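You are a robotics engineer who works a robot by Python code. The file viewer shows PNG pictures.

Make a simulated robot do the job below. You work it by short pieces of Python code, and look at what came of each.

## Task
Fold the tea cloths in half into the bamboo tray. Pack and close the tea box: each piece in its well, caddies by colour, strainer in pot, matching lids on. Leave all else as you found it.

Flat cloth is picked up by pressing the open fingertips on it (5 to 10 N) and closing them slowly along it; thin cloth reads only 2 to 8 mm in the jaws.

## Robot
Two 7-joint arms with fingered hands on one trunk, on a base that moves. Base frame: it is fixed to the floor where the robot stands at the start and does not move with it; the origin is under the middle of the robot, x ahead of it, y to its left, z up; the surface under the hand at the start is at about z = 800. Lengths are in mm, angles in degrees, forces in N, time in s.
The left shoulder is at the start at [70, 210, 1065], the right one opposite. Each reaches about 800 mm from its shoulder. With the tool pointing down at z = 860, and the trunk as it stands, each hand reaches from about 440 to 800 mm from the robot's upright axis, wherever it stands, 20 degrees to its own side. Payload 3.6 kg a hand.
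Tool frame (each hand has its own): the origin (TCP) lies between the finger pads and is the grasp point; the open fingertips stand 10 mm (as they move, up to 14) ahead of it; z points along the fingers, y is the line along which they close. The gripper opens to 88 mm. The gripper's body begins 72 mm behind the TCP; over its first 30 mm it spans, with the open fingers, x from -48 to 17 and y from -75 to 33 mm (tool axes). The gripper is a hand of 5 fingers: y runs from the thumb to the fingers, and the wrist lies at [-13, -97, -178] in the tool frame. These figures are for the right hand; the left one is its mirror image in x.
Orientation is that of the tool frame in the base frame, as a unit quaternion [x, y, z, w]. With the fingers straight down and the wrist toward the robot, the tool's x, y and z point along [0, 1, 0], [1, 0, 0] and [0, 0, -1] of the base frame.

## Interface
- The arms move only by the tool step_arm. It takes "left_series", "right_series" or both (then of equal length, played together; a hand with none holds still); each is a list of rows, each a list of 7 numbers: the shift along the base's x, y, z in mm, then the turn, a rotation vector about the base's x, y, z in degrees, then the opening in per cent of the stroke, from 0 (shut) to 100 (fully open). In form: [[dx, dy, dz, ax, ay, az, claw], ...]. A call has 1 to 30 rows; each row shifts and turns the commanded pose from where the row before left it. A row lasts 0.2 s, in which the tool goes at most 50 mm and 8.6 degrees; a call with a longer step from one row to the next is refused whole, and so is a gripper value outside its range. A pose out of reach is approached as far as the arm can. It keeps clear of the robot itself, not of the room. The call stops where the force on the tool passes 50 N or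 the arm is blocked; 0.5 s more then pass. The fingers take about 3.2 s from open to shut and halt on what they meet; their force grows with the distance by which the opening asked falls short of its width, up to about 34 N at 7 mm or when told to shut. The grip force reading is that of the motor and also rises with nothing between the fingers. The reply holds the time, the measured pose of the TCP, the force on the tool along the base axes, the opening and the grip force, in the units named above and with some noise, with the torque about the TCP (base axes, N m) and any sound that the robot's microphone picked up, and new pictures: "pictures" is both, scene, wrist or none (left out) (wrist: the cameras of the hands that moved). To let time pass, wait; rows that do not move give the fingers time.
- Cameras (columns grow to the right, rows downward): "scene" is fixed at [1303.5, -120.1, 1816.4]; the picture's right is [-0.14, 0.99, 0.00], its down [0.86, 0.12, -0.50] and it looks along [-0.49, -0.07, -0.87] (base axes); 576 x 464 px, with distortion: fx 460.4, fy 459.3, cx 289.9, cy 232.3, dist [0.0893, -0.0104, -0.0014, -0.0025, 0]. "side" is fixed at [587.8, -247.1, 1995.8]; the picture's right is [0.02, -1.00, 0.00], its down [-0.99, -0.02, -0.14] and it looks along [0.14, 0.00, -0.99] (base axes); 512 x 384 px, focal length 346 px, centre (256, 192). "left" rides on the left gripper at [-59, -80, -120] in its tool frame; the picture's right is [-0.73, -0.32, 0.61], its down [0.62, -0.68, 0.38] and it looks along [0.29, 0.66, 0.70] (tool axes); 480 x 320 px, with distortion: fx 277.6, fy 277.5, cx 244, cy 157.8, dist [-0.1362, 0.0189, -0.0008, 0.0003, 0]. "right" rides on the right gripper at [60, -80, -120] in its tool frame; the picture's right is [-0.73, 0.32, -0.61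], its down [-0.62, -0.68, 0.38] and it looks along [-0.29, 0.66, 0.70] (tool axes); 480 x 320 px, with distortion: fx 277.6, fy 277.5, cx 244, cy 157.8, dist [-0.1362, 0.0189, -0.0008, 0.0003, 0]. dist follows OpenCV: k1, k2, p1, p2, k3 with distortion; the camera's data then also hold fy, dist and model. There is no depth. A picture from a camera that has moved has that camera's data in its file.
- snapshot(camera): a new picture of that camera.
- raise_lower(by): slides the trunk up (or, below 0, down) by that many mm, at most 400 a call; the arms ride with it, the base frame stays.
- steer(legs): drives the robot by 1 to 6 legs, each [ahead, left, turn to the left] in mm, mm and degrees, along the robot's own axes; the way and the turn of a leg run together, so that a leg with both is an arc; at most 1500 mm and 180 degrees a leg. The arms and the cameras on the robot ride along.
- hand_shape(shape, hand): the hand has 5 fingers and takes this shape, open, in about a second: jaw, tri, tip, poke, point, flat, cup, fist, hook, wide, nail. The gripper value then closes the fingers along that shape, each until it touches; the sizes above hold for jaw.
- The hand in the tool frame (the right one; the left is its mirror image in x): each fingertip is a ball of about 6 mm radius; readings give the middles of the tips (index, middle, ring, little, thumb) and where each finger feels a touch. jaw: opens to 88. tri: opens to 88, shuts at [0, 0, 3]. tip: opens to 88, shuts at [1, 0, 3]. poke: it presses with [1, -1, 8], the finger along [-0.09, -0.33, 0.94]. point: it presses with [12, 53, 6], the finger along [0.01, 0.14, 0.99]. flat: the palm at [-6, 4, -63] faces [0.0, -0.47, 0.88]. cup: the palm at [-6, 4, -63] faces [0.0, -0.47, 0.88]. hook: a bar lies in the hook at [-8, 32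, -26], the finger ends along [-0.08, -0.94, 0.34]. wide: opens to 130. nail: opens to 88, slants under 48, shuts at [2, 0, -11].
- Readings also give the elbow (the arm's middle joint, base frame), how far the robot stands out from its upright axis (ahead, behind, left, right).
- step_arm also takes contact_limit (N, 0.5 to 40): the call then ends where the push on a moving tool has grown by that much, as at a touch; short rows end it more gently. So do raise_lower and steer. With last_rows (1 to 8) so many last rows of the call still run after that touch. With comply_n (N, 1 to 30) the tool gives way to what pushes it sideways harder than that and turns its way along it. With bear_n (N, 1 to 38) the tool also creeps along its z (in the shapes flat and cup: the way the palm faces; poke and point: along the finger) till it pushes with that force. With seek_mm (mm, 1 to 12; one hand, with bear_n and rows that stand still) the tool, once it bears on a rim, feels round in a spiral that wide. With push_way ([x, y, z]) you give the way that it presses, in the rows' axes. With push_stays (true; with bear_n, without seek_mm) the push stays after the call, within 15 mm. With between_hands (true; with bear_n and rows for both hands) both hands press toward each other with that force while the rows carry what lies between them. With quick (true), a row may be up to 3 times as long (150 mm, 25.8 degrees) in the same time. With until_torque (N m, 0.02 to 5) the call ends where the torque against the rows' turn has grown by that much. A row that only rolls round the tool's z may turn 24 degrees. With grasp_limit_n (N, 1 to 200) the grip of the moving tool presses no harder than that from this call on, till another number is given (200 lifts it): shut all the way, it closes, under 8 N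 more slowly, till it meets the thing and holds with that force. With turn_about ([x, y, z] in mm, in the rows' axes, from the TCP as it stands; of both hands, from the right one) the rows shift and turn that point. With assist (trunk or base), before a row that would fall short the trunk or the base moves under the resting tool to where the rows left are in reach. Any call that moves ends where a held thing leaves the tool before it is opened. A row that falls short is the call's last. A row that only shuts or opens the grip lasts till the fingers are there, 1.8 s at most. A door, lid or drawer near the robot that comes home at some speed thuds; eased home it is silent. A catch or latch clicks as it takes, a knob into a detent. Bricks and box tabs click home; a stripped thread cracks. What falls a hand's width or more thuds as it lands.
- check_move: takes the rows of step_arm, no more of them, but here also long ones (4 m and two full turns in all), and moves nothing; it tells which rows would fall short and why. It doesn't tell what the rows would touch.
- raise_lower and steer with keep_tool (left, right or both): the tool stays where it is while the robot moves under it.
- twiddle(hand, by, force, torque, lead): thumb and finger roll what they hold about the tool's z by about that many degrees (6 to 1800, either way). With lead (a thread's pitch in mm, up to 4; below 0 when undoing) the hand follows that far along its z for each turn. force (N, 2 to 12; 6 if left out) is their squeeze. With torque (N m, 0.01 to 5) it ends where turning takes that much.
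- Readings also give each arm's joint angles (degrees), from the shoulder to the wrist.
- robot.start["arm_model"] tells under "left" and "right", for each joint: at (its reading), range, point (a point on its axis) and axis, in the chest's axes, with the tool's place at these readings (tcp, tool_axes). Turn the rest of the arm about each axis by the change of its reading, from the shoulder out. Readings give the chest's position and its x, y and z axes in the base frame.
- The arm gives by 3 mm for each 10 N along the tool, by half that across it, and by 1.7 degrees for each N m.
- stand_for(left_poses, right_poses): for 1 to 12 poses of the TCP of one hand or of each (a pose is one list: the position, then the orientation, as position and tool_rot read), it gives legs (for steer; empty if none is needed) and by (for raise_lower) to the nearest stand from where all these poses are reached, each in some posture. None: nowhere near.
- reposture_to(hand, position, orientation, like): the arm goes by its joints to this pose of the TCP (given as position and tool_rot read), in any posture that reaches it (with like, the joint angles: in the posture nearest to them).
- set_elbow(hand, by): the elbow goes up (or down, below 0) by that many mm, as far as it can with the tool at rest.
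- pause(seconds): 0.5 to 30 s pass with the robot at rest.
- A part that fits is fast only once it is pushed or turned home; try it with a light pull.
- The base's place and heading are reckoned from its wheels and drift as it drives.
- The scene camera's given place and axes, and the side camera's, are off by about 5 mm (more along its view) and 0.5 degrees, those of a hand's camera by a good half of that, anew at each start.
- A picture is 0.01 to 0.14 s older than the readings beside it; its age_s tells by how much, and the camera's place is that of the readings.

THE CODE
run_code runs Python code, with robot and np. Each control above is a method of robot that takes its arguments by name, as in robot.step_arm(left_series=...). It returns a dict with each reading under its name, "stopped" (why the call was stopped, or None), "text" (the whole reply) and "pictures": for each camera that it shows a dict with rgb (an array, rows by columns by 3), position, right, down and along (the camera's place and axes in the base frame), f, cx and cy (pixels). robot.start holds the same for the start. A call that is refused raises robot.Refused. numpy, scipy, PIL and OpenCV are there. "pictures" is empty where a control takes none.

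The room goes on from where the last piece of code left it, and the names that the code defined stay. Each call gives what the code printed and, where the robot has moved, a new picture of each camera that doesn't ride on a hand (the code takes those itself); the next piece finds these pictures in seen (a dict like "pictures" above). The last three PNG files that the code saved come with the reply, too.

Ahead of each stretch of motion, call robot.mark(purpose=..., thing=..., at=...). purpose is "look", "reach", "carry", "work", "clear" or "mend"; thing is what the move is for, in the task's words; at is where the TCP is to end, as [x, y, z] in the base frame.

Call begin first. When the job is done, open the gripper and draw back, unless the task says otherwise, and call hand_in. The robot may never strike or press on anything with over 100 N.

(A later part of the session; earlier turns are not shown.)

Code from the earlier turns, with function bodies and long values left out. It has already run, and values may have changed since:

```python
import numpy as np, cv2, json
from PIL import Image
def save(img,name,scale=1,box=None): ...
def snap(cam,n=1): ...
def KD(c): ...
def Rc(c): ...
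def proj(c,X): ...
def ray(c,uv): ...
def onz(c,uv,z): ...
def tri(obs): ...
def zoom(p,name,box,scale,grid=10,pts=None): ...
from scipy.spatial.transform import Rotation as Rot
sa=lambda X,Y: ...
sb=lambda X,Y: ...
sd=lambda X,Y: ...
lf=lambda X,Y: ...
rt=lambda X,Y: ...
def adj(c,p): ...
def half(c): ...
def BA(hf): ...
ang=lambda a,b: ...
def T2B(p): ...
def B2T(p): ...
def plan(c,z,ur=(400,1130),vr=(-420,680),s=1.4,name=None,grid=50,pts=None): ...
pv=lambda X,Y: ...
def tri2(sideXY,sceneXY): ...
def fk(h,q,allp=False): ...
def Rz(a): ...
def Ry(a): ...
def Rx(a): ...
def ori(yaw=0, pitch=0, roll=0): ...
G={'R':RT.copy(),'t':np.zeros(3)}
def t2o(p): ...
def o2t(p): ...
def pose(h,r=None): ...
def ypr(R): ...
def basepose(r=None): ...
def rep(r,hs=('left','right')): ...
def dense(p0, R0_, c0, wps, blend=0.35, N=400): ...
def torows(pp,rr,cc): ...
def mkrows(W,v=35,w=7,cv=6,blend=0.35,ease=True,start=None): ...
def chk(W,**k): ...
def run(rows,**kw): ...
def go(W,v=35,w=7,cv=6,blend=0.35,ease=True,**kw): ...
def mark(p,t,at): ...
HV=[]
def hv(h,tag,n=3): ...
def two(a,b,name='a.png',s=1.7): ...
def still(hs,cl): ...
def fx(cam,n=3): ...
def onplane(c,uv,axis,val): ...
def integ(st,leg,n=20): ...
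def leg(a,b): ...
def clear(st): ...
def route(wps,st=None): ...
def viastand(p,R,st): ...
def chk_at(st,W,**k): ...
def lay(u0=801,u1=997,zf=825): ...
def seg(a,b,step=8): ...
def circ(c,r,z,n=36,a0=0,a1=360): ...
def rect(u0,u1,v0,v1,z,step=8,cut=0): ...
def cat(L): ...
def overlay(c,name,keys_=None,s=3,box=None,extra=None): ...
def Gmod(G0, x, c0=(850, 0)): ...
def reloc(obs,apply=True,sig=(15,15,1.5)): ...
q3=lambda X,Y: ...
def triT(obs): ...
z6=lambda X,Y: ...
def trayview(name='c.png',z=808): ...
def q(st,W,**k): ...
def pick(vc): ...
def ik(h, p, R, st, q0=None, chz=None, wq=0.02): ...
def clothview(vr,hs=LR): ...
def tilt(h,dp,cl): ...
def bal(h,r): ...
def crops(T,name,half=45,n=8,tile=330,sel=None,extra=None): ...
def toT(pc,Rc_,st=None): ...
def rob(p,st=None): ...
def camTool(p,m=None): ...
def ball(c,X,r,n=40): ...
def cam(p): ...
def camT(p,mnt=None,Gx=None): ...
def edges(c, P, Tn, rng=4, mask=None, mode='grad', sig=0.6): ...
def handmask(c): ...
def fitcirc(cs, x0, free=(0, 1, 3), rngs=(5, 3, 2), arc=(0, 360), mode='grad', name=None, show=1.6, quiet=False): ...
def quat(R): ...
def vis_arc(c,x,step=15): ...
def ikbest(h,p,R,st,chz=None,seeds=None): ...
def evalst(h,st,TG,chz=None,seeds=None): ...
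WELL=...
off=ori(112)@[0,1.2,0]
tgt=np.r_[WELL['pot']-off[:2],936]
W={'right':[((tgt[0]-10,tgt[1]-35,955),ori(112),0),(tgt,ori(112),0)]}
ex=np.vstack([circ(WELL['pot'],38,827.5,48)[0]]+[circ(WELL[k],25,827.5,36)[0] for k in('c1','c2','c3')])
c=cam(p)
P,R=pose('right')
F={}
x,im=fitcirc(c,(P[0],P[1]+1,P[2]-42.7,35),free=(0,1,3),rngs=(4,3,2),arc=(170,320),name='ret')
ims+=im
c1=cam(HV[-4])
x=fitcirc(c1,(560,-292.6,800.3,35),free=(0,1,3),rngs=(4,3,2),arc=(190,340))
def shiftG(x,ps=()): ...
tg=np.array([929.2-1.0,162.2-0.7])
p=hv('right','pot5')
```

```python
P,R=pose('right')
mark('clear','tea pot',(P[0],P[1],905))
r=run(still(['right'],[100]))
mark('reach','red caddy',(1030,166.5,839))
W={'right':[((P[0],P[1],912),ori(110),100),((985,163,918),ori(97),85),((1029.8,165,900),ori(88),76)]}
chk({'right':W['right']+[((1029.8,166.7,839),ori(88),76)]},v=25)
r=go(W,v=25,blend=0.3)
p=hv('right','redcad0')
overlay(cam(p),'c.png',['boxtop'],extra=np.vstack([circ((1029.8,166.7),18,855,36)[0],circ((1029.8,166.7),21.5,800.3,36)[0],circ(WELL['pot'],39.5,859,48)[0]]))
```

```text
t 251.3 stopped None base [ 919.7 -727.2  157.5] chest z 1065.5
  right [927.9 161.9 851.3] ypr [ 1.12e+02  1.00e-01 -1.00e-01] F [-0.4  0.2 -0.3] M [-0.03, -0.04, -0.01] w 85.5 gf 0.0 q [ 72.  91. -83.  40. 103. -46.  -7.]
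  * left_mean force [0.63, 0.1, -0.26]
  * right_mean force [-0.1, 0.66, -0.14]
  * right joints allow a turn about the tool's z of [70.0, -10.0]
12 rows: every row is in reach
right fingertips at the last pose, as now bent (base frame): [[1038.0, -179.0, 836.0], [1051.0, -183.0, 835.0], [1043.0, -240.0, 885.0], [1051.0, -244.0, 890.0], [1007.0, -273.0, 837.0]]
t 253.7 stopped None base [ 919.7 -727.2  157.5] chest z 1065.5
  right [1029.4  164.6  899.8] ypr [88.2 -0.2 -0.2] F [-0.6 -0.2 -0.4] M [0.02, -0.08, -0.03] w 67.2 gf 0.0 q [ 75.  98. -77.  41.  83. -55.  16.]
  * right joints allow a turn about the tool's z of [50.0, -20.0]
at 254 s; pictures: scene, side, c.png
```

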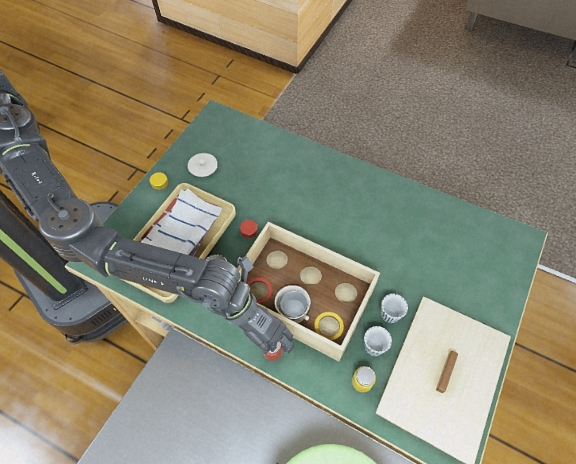

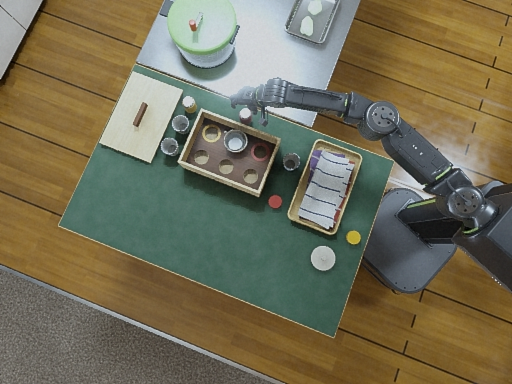

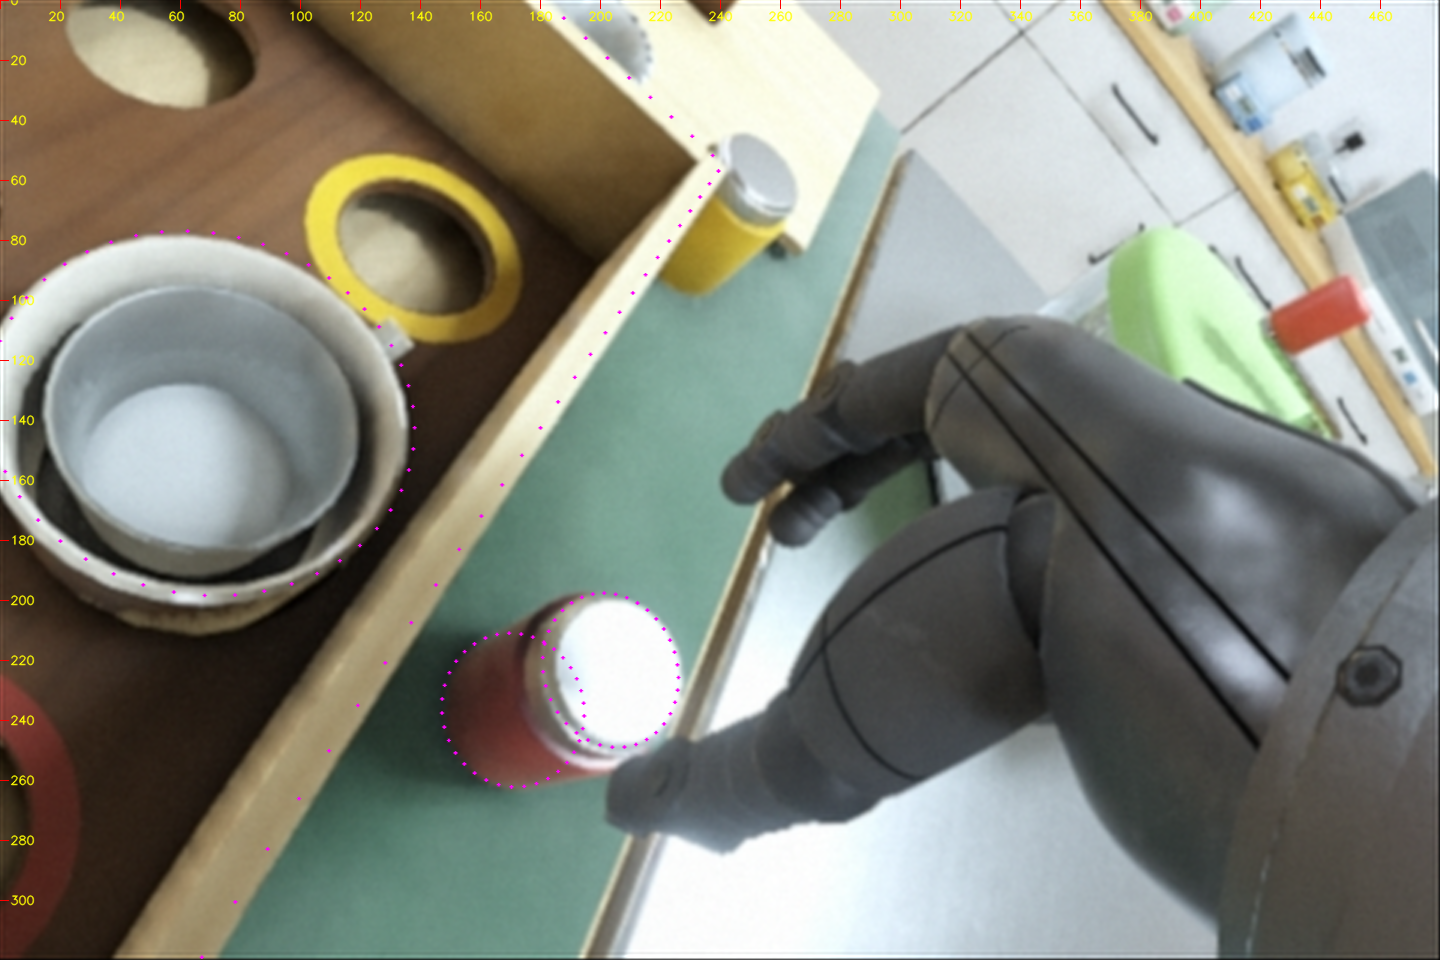

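```python
c=cam(p)
x1,i1=fitcirc(c,(1029.8,166.7,800.3,21.5),free=(0,1,3),arc=(110,300),name='ret')
x2,i2=fitcirc(c,(1030.8,166.7,855,17),free=(0,1,3),rngs=(3,2),name='ret')
x3,i3=fitcirc(c,(*WELL['pot'],859,39.5),free=(0,1,3),rngs=(3,2),name='ret')
x4,i4=fitcirc(c,(*WELL['yel'],828,32.5),free=(0,1,3),rngs=(3,2),name='ret')
Image.fromarray(np.vstack([np.hstack(i1+i2),np.hstack(i3+i4)])).save('a.png')
Image.fromarray(np.hstack([zoom(c,None,(140,185,240,275),8,10),zoom(c,None,(210,30,280,120),8,10)])).save('b.png')
POTC=x3
```

```text
circle [1031.   167.   800.3   21.8] n 68 med 0.22
circle [1031.9  167.5  855.    16.9] n 68 med 0.22
circle [928.6 162.1 859.   38. ] n 56 med 0.43
circle [929.6 254.  828.   32.4] n 70 med 0.03
at 254 s; pictures: a.png, b.png
```

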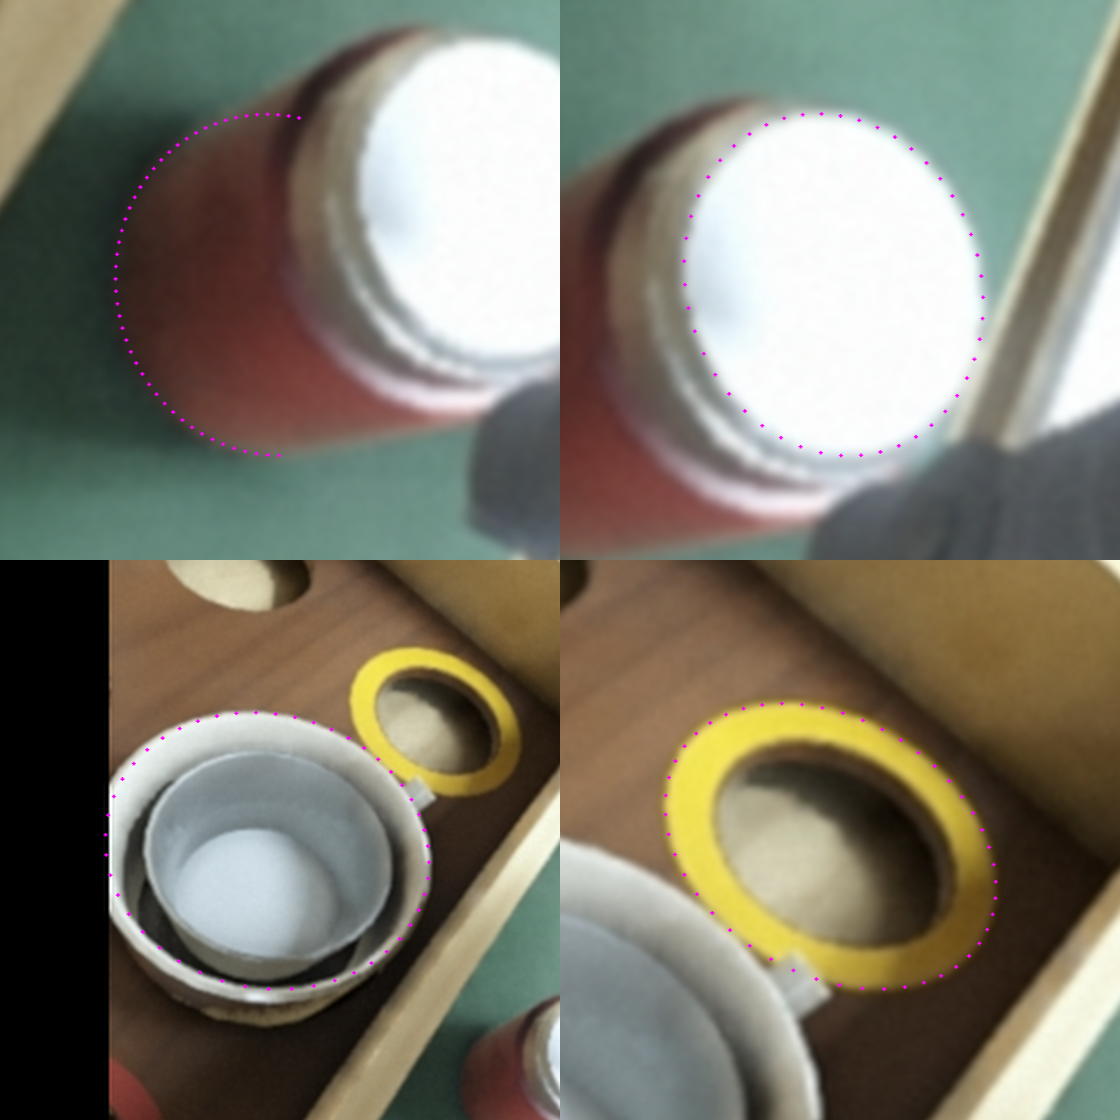

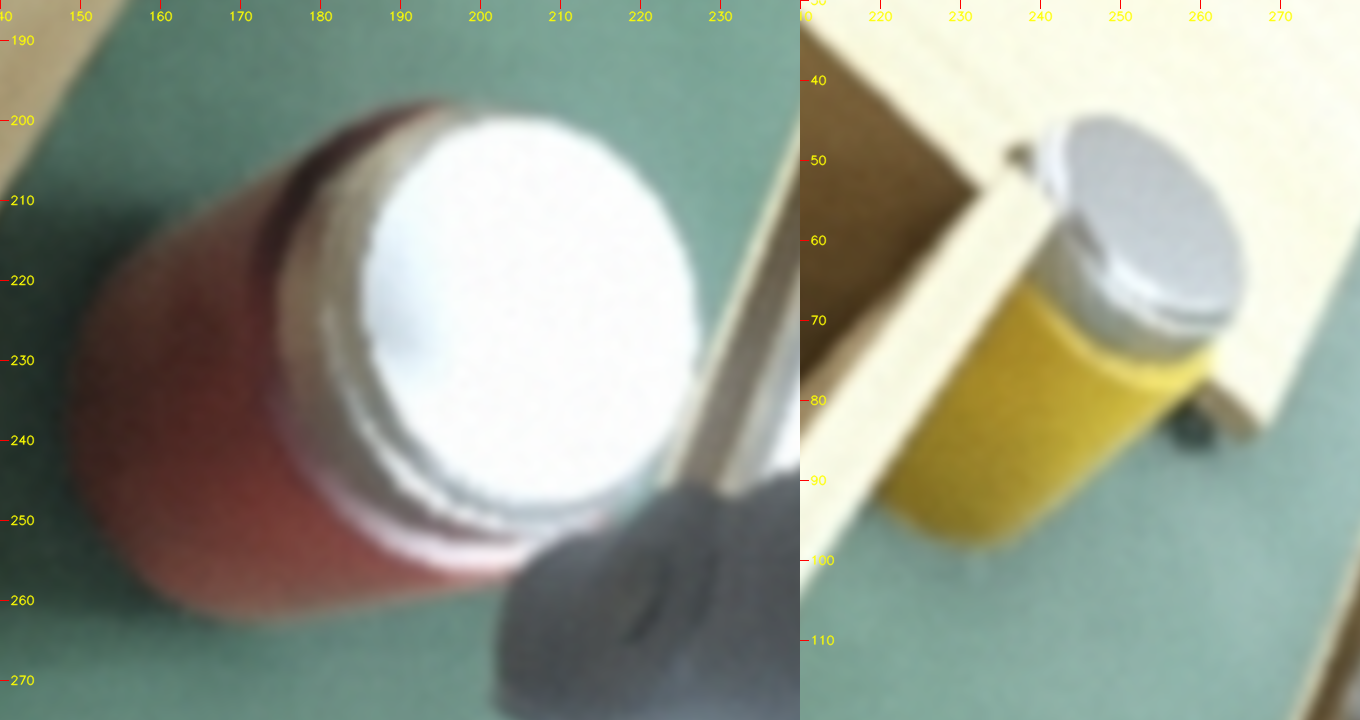

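```python
x5=fitcirc(cam(HV[-3]),(*WELL['red'],828,23.5),free=(0,1,3),rngs=(3,2),arc=(100,290))
mark('reach','red caddy',(1031.2,167.1,837))
r=go({'right':[((1031.2,167.1,878),ori(88),76)]},v=15)
r=go({'right':[((1031.2,167.1,837),ori(88),66)]},v=10,contact_limit=4)
if not r['stopped']:
    r=run(still(['right'],[0,0]),grasp_limit_n=12)
p=hv('right','redcad1'); zoom(cam(p),'c.png',(100,80,340,320),4,20)
```

```text
circle [929.3  71.  828.   23.2] n 54 med 0.02
t 254.8 stopped None base [ 919.7 -727.2  157.5] chest z 1065.5
  right [1031.4  167.6  877.6] ypr [87.8  0.2  0. ] F [-0.7  0.6 -0.4] M [-0.06, -0.07, -0.03] w 66.5 gf 0.0 q [ 74.  97. -82.  40.  88. -50.  16.]
  * right joints allow a turn about the tool's z of [50.0, -20.0]
t 257.1 stopped None base [ 919.7 -727.2  157.5] chest z 1065.5
  right [1031.3  166.7  837.4] ypr [88.2  0.1  0. ] F [ 0.3  0.6 -0.1] M [-0.05, 0.07, 0.04] w 59.2 gf 0.0 q [ 71.  96. -92.  39.  99. -42.  15.]
  * right joints allow a turn about the tool's z of [40.0, -10.0]
t 259.3 stopped None base [ 919.7 -727.2  157.5] chest z 1065.4
  right [1031.2  166.7  837.3] ypr [88.4  0.1  0. ] F [ 0.1  0.  -0.4] M [0.02, 0.02, 0.03] w 34.9 gf 10.6 q [ 71.  96. -92.  39.  99. -42.  15.]
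  * left_mean force [0.57, 0.11, -0.31]
  * right_mean force [0.38, 0.14, 0.01]
  * right_touch [[5.4, 17.4, 3.0], [-6.9, 19.2, 3.0], None, None, [0.2, -22.6, 2.9]]
  * right joints allow a turn about the tool's z of [40.0, -10.0]
at 259 s; pictures: scene, side, c.png
```

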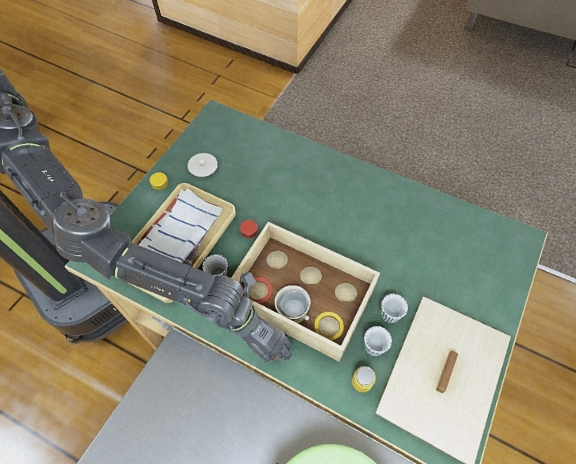

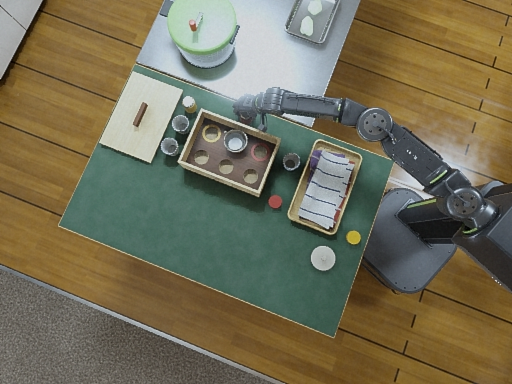

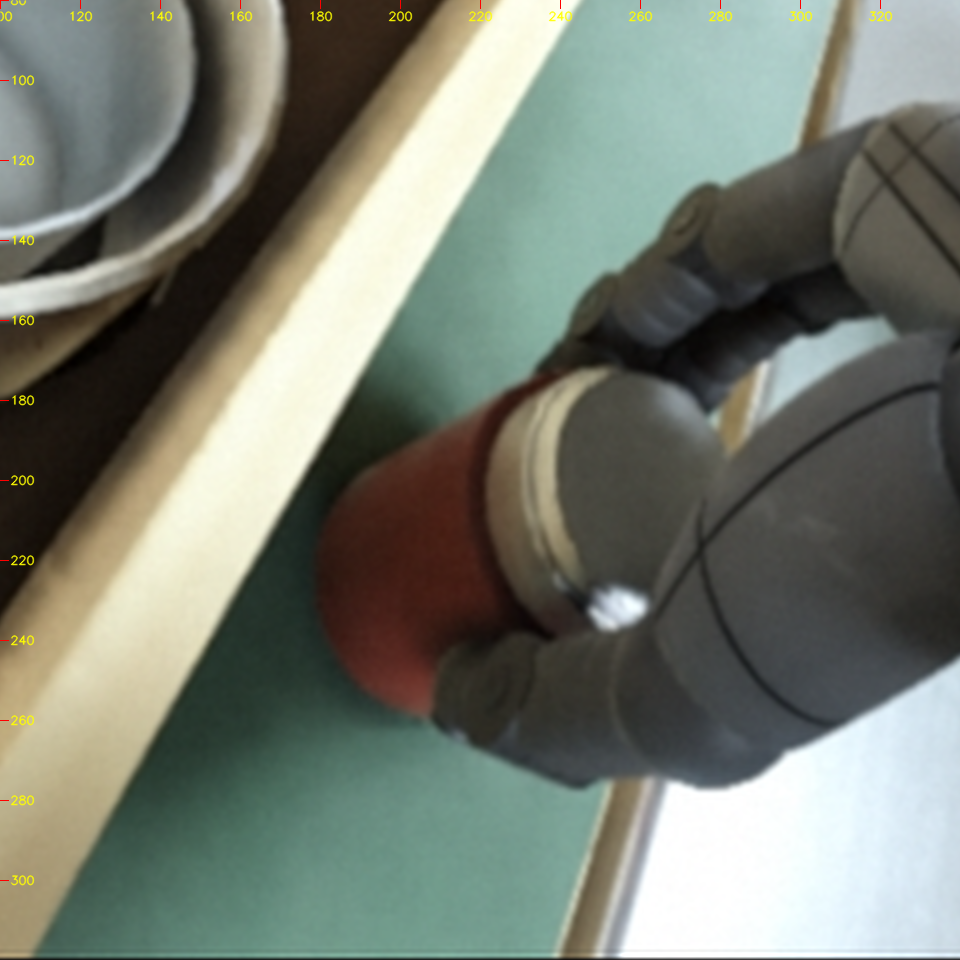

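```python
c=cam(p);P,R=pose('right')
x1=fitcirc(c,(1031.2,166,800.3,21.7),free=(0,1),rngs=(3,2),arc=(120,240)); offR=R.T@(x1[:3]-P); print('foot in tool',offR)
x2=fitcirc(c,(1031.2,166,856.5,16.7),free=(0,1),rngs=(3,2),arc=(100,230)); print('top in tool',R.T@(x2[:3]-P))
Rw=ori(128); o=Rw@offR; tg=WELL['red']-o[:2]; print(tg)
mark('carry','red caddy',(*tg,845))
W={'right':[((P[0]+3,P[1],935),ori(90),0),((985,120,945),ori(108),0),((*tg,935),Rw,0),((*tg,885),Rw,0)]}
chk(W,v=28,blend=0.3)
r=go(W,v=28,blend=0.3)
p=hv('right','redcad2'); c=cam(p); P,R=pose('right')
x3,i3=fitcirc(c,(*WELL['red'],828,32.5),free=(0,1),rngs=(3,2),arc=(140,350),name='ret')
f=P+R@offR
x4,i4=fitcirc(c,(*f,21.7),free=(0,1),rngs=(3,2),arc=(160,280),name='ret'); print('foot now',x4,R.T@(x4[:3]-P))
Image.fromarray(np.hstack(i3+i4)).save('a.png'); overlay(c,'c.png',['boxtop','wR','wY'],extra=ex)
```

```text
circle [1031.9  165.1  800.3   21.7] n 65 med 0.26
foot in tool [-0.71063643 -1.58491909 36.99669274]
circle [1032.4  164.2  856.5   16.7] n 23 med 0.05
top in tool [ -1.21763076  -2.35211711 -19.205118  ]
[927.76423722  71.81142181]
13 rows: every row is in reach
right fingertips at the last pose, as now bent (base frame): [[884.0, -262.0, 882.0], [898.0, -257.0, 882.0], [918.0, -280.0, 938.0], [928.0, -278.0, 942.0], [906.0, -306.0, 882.0]]
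t 262.4 stopped None base [ 919.7 -727.2  157.5] chest z 1065.6
  right [927.8  71.9 885.1] ypr [127.9  -0.3   0.2] F [-0.4 -0.3 -0.8] M [0.05, -0.05, -0.03] w 34.3 gf 12.0 q [ 84. 111. -88.  75.  98. -51.  -8.]
  * right_touch [[5.6, 18.4, 2.9], [-6.9, 17.2, 3.3], None, None, [-0.4, -23.6, 2.6]]
  * right joints allow a turn about the tool's z of [70.0, -40.0]
circle [929.1  71.5 828.   32.5] n 45 med 0.54
circle [929.7  70.4 848.1  21.7] n 66 med 0.23
foot now [929.65252615  70.42444177 848.11089458  21.7       ] [-0.65361702 -2.0555289  36.99950335]
at 262 s; pictures: scene, side, a.png, c.png
```

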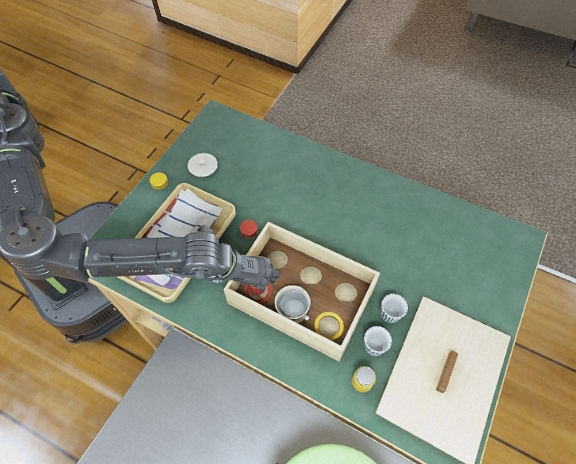

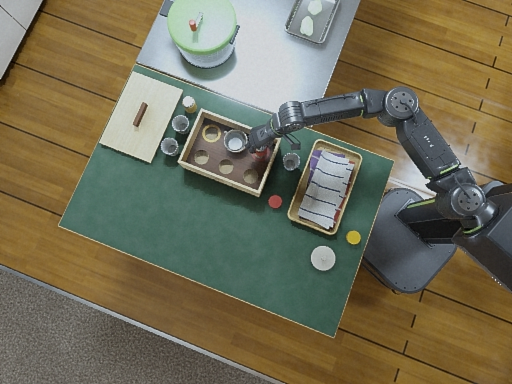

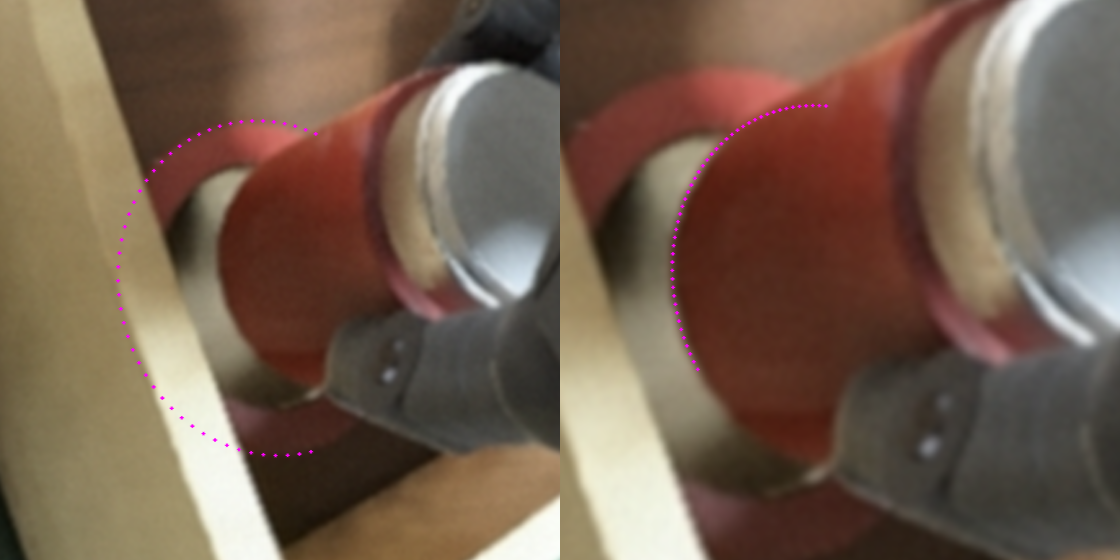

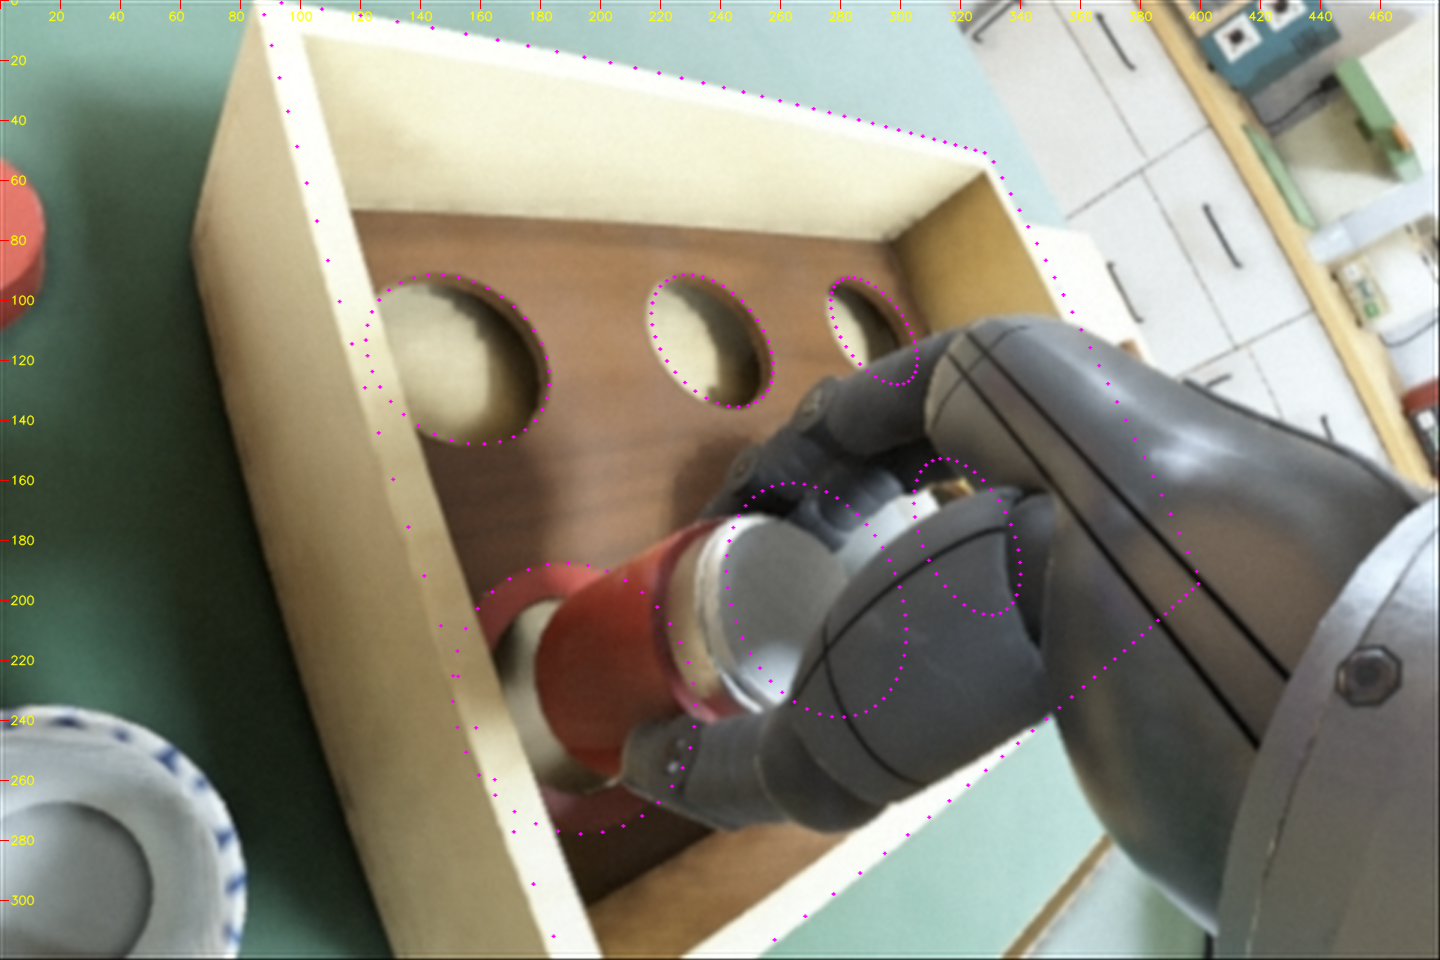

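```python
tg=P[:2]+np.array([-0.4,0.7])
mark('carry','red caddy',(*tg,845))
r=go({'right':[((*tg,872),Rw,0),((*tg,841),Rw,0)]},v=5,contact_limit=4)
p=hv('right','redcad3'); zoom(cam(p),'c.png',(100,80,340,320),4,20)
```

```text
t 265.4 stopped stopped in row 11 (right hand): the force on the tool changed by as much as was asked; the commanded pose now lies on the row's line, as far along as the tool got base [ 919.7 -727.2  157.5] chest z 1065.5
  right [927.4  72.1 845. ] ypr [ 1.277e+02 -2.000e-01  1.000e-01] F [-0.   0.6  0.5] M [0.02, 0.04, 0.03] w 34.3 gf 12.3 q [ 84. 110. -95.  74. 101. -44.  -9.]
  * right_touch [[5.9, 18.3, 3.3], [-6.6, 17.4, 2.8], None, None, [-0.2, -24.2, 2.9]]
  * right joints allow a turn about the tool's z of [80.0, -50.0]
  * stopped in row 11 (right hand) the force on the tool changed by as much as was asked; the commanded pose now lies on the row's line, as far along as the tool got
at 265 s; pictures: scene, side, c.png
```

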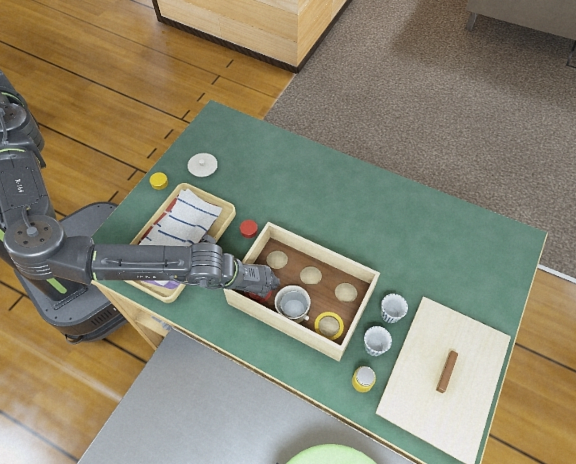

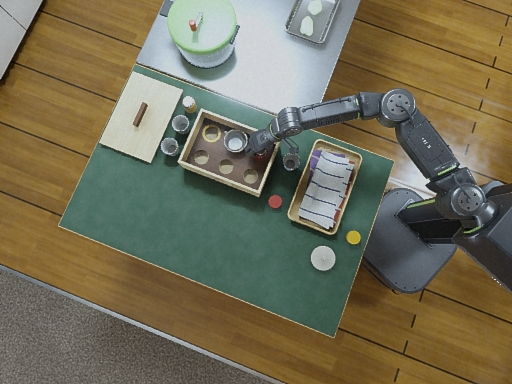

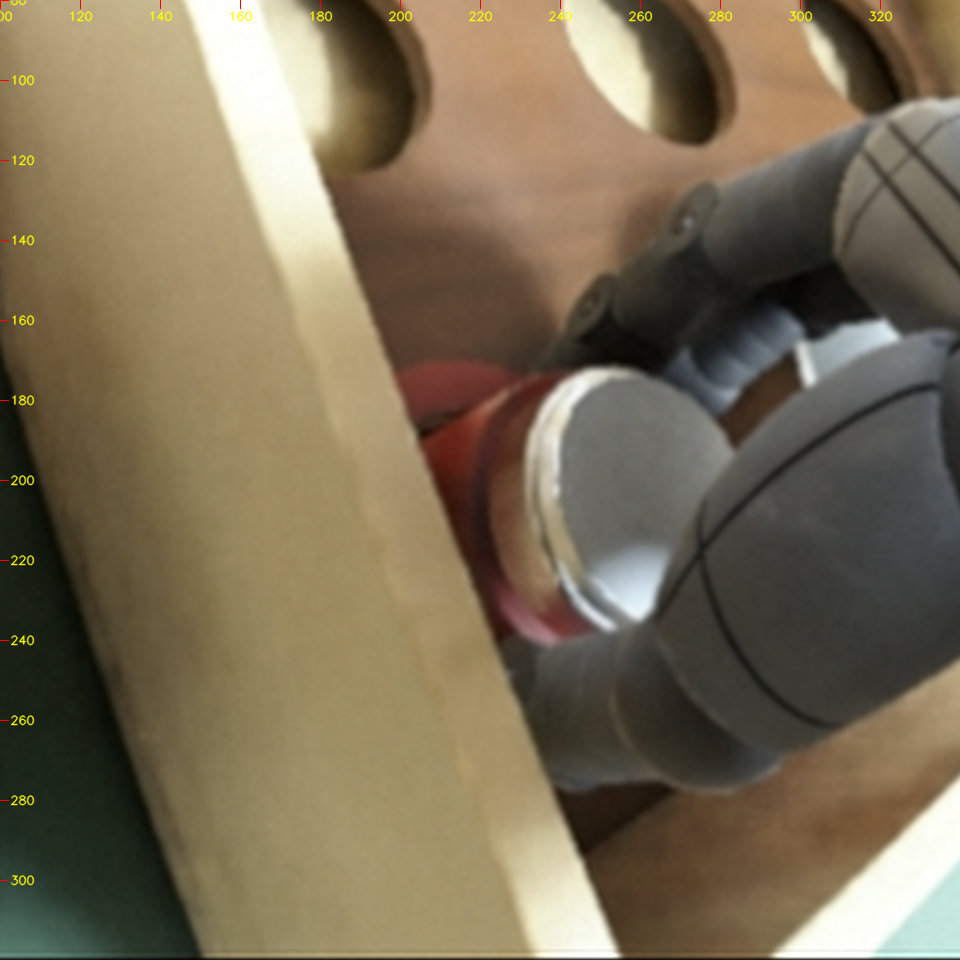

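```python
P,R=pose('right')
mark('clear','red caddy',(P[0],P[1],905))
r=run(still(['right'],[60]))
p=hv('right','redcad4'); c=cam(p); P,R=pose('right')
xr,i1=fitcirc(c,(929.2,70.8,864.3,16.7),free=(0,1),rngs=(3,2),arc=(120,300),name='ret')
mark('reach','red lid',(786.5,-40.7,811.5))
W={'right':[((P[0],P[1],915),ori(128),60),((820,-22,915),ori(122),68),((786.5,-40.7,895),ori(120),70),((786.5,-40.7,865),ori(120),70)]}
chk({'right':W['right']+[((786.5,-40.7,811),ori(120),70)]},v=28)
r=go(W,v=28,blend=0.35)
p=hv('right','redlid0'); c=cam(p)
xl,i2=fitcirc(c,(786.5,-40.7,816.5,22.4),free=(0,1,3),rngs=(4,2),name='ret')
xb,i3=fitcirc(c,(786.5,-40.7,800.3,22.4),free=(0,1,3),rngs=(4,2),arc=(170,320),name='ret')
Image.fromarray(np.hstack(i1+i2+i3)).save('a.png'); overlay(c,'c.png',['boxtop','boxbot','tray'])
```

```text
t 267.1 stopped None base [ 919.7 -727.2  157.5] chest z 1065.6
  right [927.4  72.1 844. ] ypr [127.7  -0.3   0.2] F [0.3 0.4 0.4] M [-0.07, 0.04, 0.05] w 53.4 gf 0.1 q [ 84. 110. -95.  74. 101. -44.  -9.]
  * left_mean force [0.16, 0.12, -0.11]
  * right_mean force [0.3, 0.57, 0.54]
  * right joints allow a turn about the tool's z of [80.0, -50.0]
circle [930.2  71.1 864.3  16.7] n 43 med 0.24
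14 rows: every row is in reach
right fingertips at the last pose, as now bent (base frame): [[713.0, -307.0, 808.0], [727.0, -303.0, 808.0], [748.0, -339.0, 859.0], [757.0, -339.0, 863.0], [732.0, -370.0, 808.0]]
t 270.5 stopped None base [ 919.7 -727.2  157.5] chest z 1066.6
  right [786.4 -40.6 865.1] ypr [120.6   0.4  -0.3] F [-0.8  0.   0.2] M [-0.03, -0.08, -0.02] w 61.9 gf 0.0 q [ 74. 107. -83. 109.  63. -54.  50.]
  * right joints allow a turn about the tool's z of [30.0, -90.0]
circle [786.4 -40.1 816.5  21.8] n 60 med 0.24
circle [786.4 -41.2 800.3  22.2] n 72 med 0.03
at 270 s; pictures: scene, side, a.png, c.png
```

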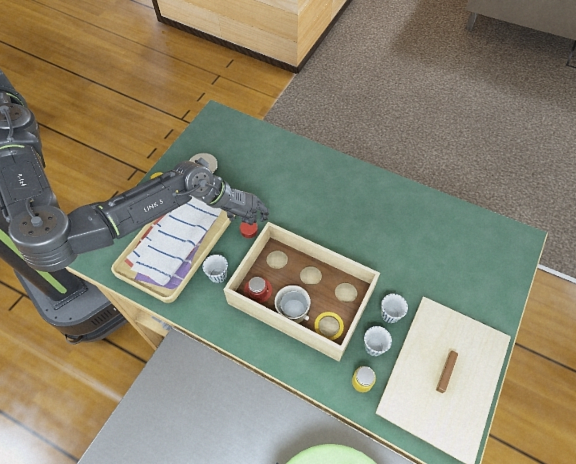

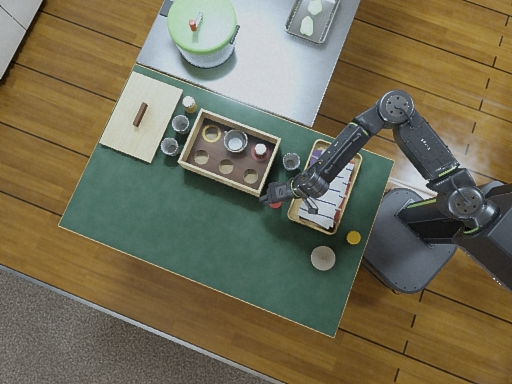

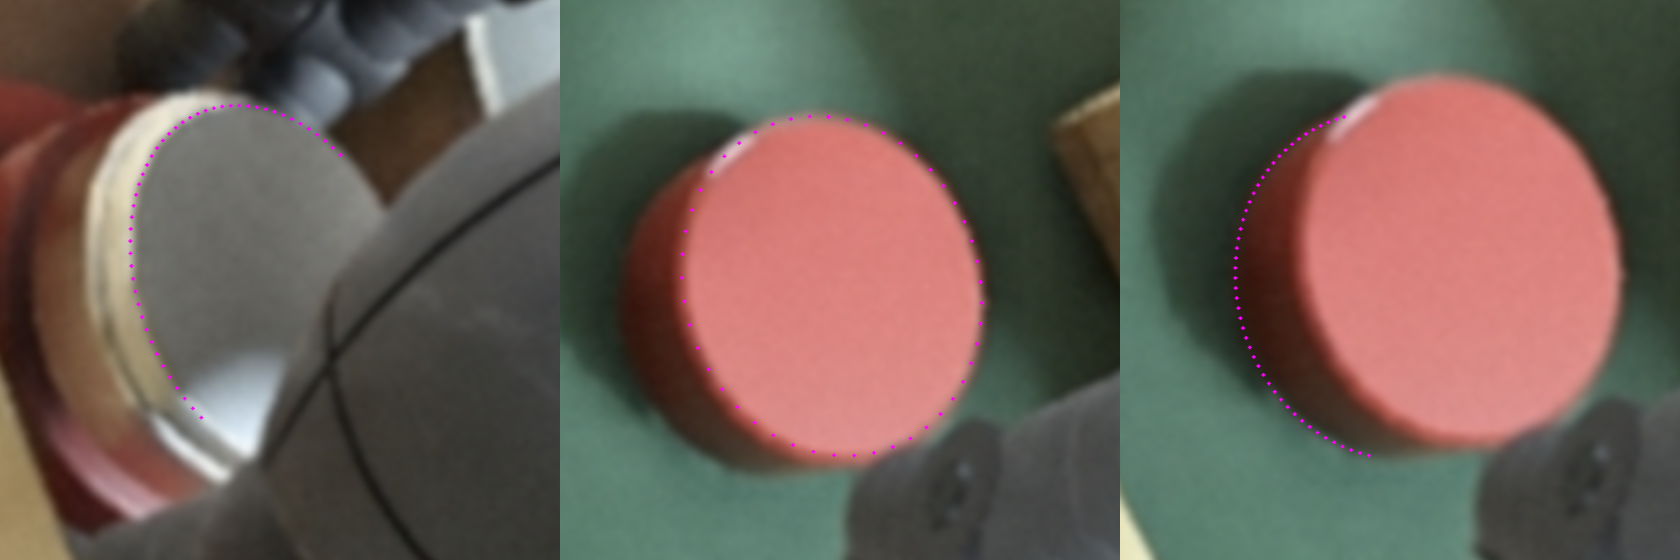

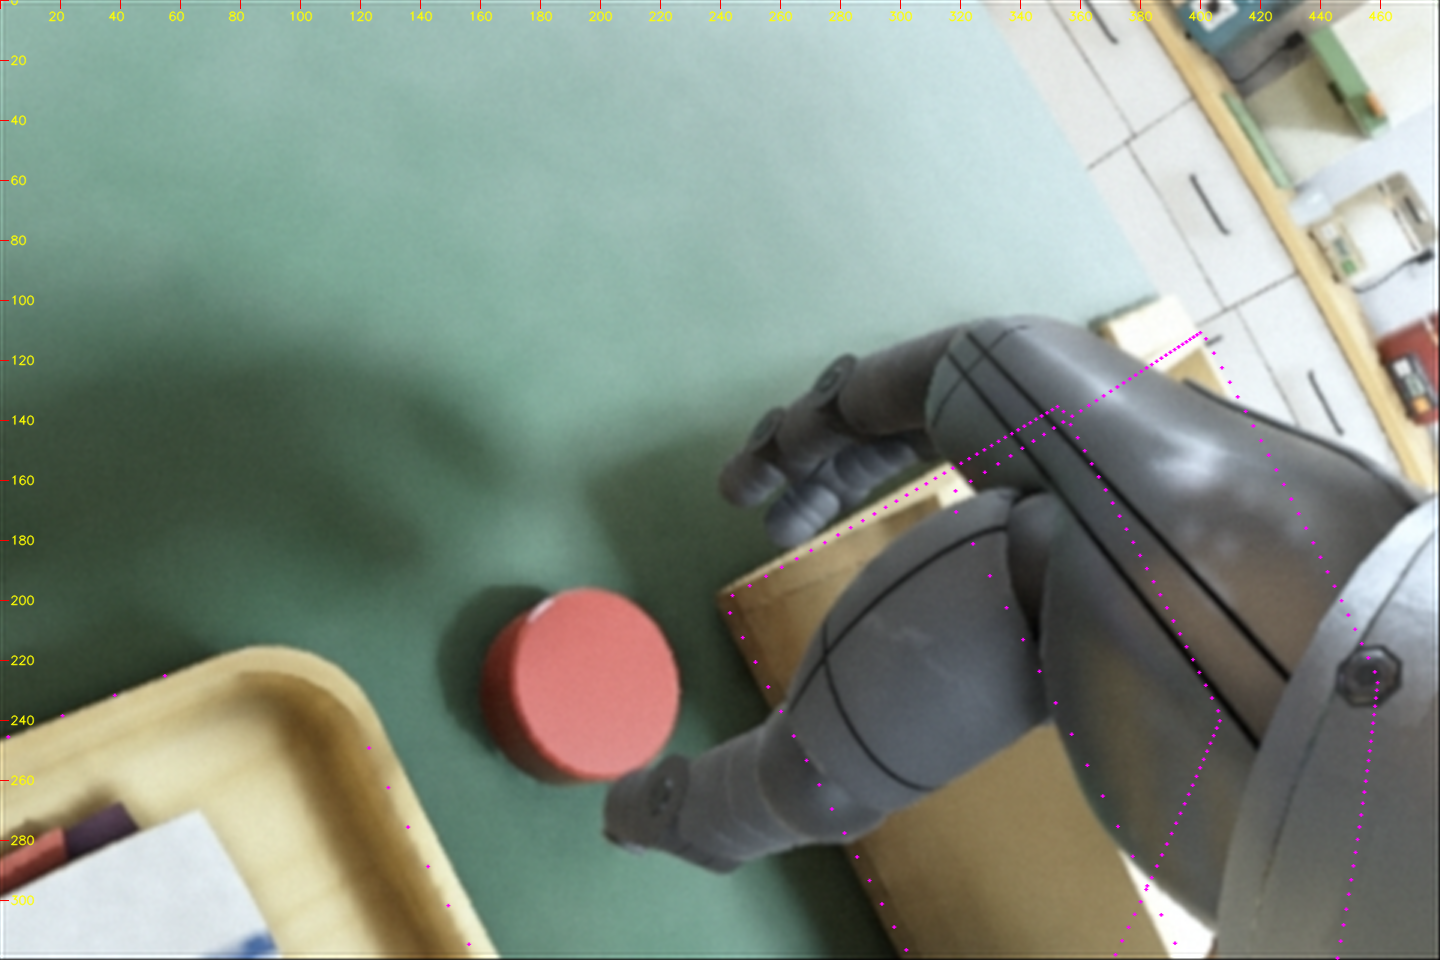

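```python
Rl=ori(122); tg=np.array([786.4,-40.9])-(Rl@[-0.6,-1.6,0])[:2]
mark('reach','red lid',(*tg,812))
r=go({'right':[((*tg,845),Rl,67),((*tg,812),Rl,64)]},v=6,contact_limit=4)
if not r['stopped']:
    r=run(still(['right'],[0,0]),grasp_limit_n=20)
p=hv('right','redlid1'); c=cam(p); P,R=pose('right')
xl,i2=fitcirc(c,(786.5,-40.7,817.3,21.8),free=(0,1),rngs=(4,2),arc=(140,280),name='ret'); print(R.T@(xl[:3]-P))
xb,i3=fitcirc(c,(786.5,-40.7,800.3,22.2),free=(0,1),rngs=(4,2),arc=(160,270),name='ret'); offL=R.T@(xb[:3]-P); print(offL)
Image.fromarray(np.hstack(i2+i3)).save('a.png'); print(r['right_fingertips'])
```

```text
t 273.6 stopped None base [ 919.7 -727.2  157.5] chest z 1066.6
  right [785.6 -39.5 811.3] ypr [ 1.214e+02 -1.000e-01  2.000e-01] F [-0.5 -0.1  0.6] M [-0.05, -0.08, -0.02] w 58.5 gf 0.0 q [ 70. 104. -89. 106.  58. -45.  55.]
  * right joints allow a turn about the tool's z of [40.0, -100.0]
t 275.7 stopped None base [ 919.7 -727.2  157.5] chest z 1066.6
  right [785.5 -39.6 811.2] ypr [ 1.214e+02 -1.000e-01  2.000e-01] F [-0.3 -0.1  0.6] M [-0.03, -0.05, 0.0] w 30.9 gf 20.4 q [ 70. 104. -89. 106.  58. -45.  55.]
  * left_mean force [0.17, 0.11, -0.17]
  * right_mean force [-0.35, 0.1, 0.71]
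  * right_touch [[6.1, 18.3, 4.0], [-7.6, 17.3, 3.5], None, None, [0.2, -24.7, 2.5]]
  * right joints allow a turn about the tool's z of [40.0, -100.0]
circle [787.1 -41.4 817.3  21.8] n 47 med 0.48
[-0.39500328 -2.46554929 -6.09776975]
circle [788.2 -42.3 800.3  22.2] n 70 med 0.15
[-0.9170816  -3.76491934 10.90229647]
[[7.3, 20.1, 3.5], [-8.0, 21.3, 3.6], [-19.9, -5.3, -51.7], [-29.4, -7.3, -56.4], [0.5, -28.7, 2.8]]
at 276 s; pictures: scene, side, a.png
```

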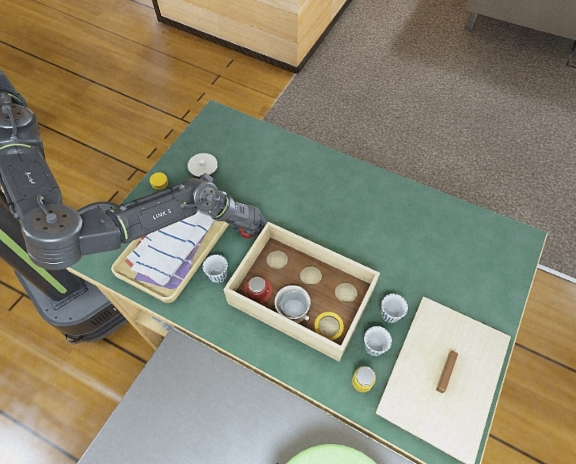

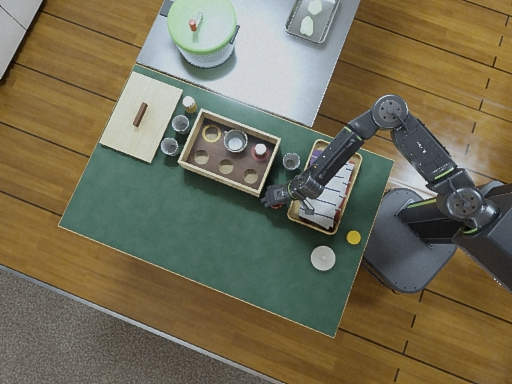

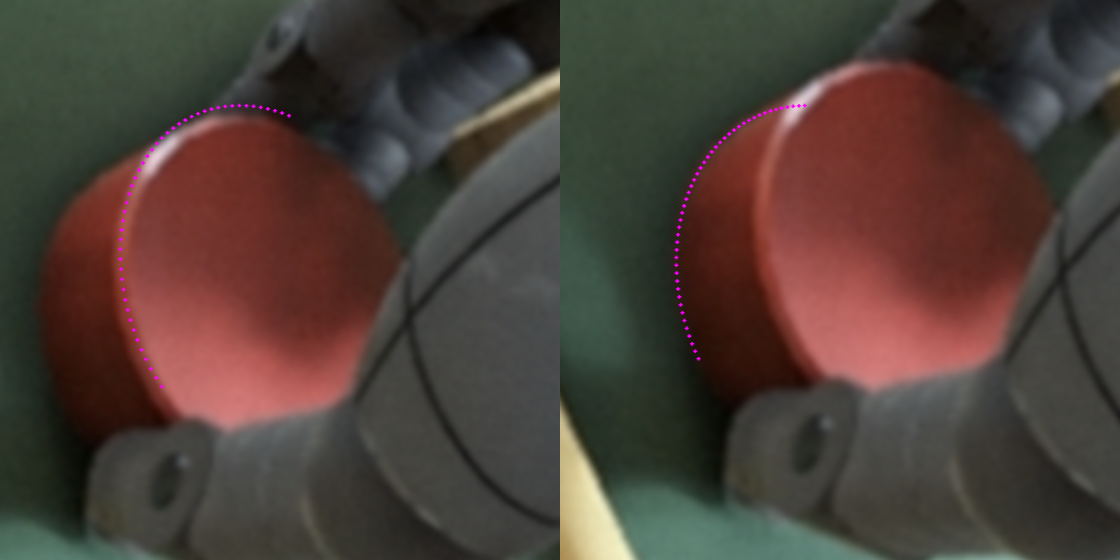

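```python
offL=np.array([-0.8,-3.5,10.9]); Rw=ori(128); tg=np.array([929.4,71.3])-(Rw@offL)[:2]
mark('carry','red lid',(*tg,864))
W={'right':[((P[0],P[1]-3,905),ori(122),0),((850,5,925),ori(125),0),((*tg,920),Rw,0),((*tg,893),Rw,0)]}
r=go(W,v=28,blend=0.35)
p=hv('right','redlid2'); c=cam(p); P,R=pose('right'); f=P+R@offL
xb,i3=fitcirc(c,(*f,22.2),free=(0,1),rngs=(3,2),arc=(160,270),name='ret'); print(R.T@(xb[:3]-P))
ex2=np.vstack([circ((929.4,71.3),16.7,864.3,48)[0],circ((929.4,71.3),21.7,852,48)[0]])
Image.fromarray(np.hstack([zoom(c,None,(150,150,300,290),5,10),zoom(c,None,(150,150,300,290),5,10,proj(c,T2B(ex2)))])).save('a.png'); print(r['right_fingertips'])
```

```text
t 278.8 stopped None base [ 919.7 -727.2  157.5] chest z 1066.4
  right [926.7  74.1 893. ] ypr [128.1  -0.2   0. ] F [0.1 1.  0.1] M [-0.12, 0.03, 0.06] w 30.6 gf 19.9 q [ 83. 110. -86.  74.  98. -52.  -9.]
  * right_touch [[5.8, 17.7, 4.1], [-7.7, 19.2, 3.3], None, None, [-1.2, -25.1, 1.9]]
  * right joints allow a turn about the tool's z of [70.0, -40.0]
circle [930.3  71.9 882.1  22.2] n 66 med 0.13
[-1.50492672 -3.90481216 10.90115939]
[[7.3, 20.1, 3.5], [-8.0, 21.3, 3.6], [-20.5, -4.5, -55.2], [-30.7, -5.7, -59.5], [-0.2, -28.4, 1.9]]
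at 279 s; pictures: scene, side, a.png
```

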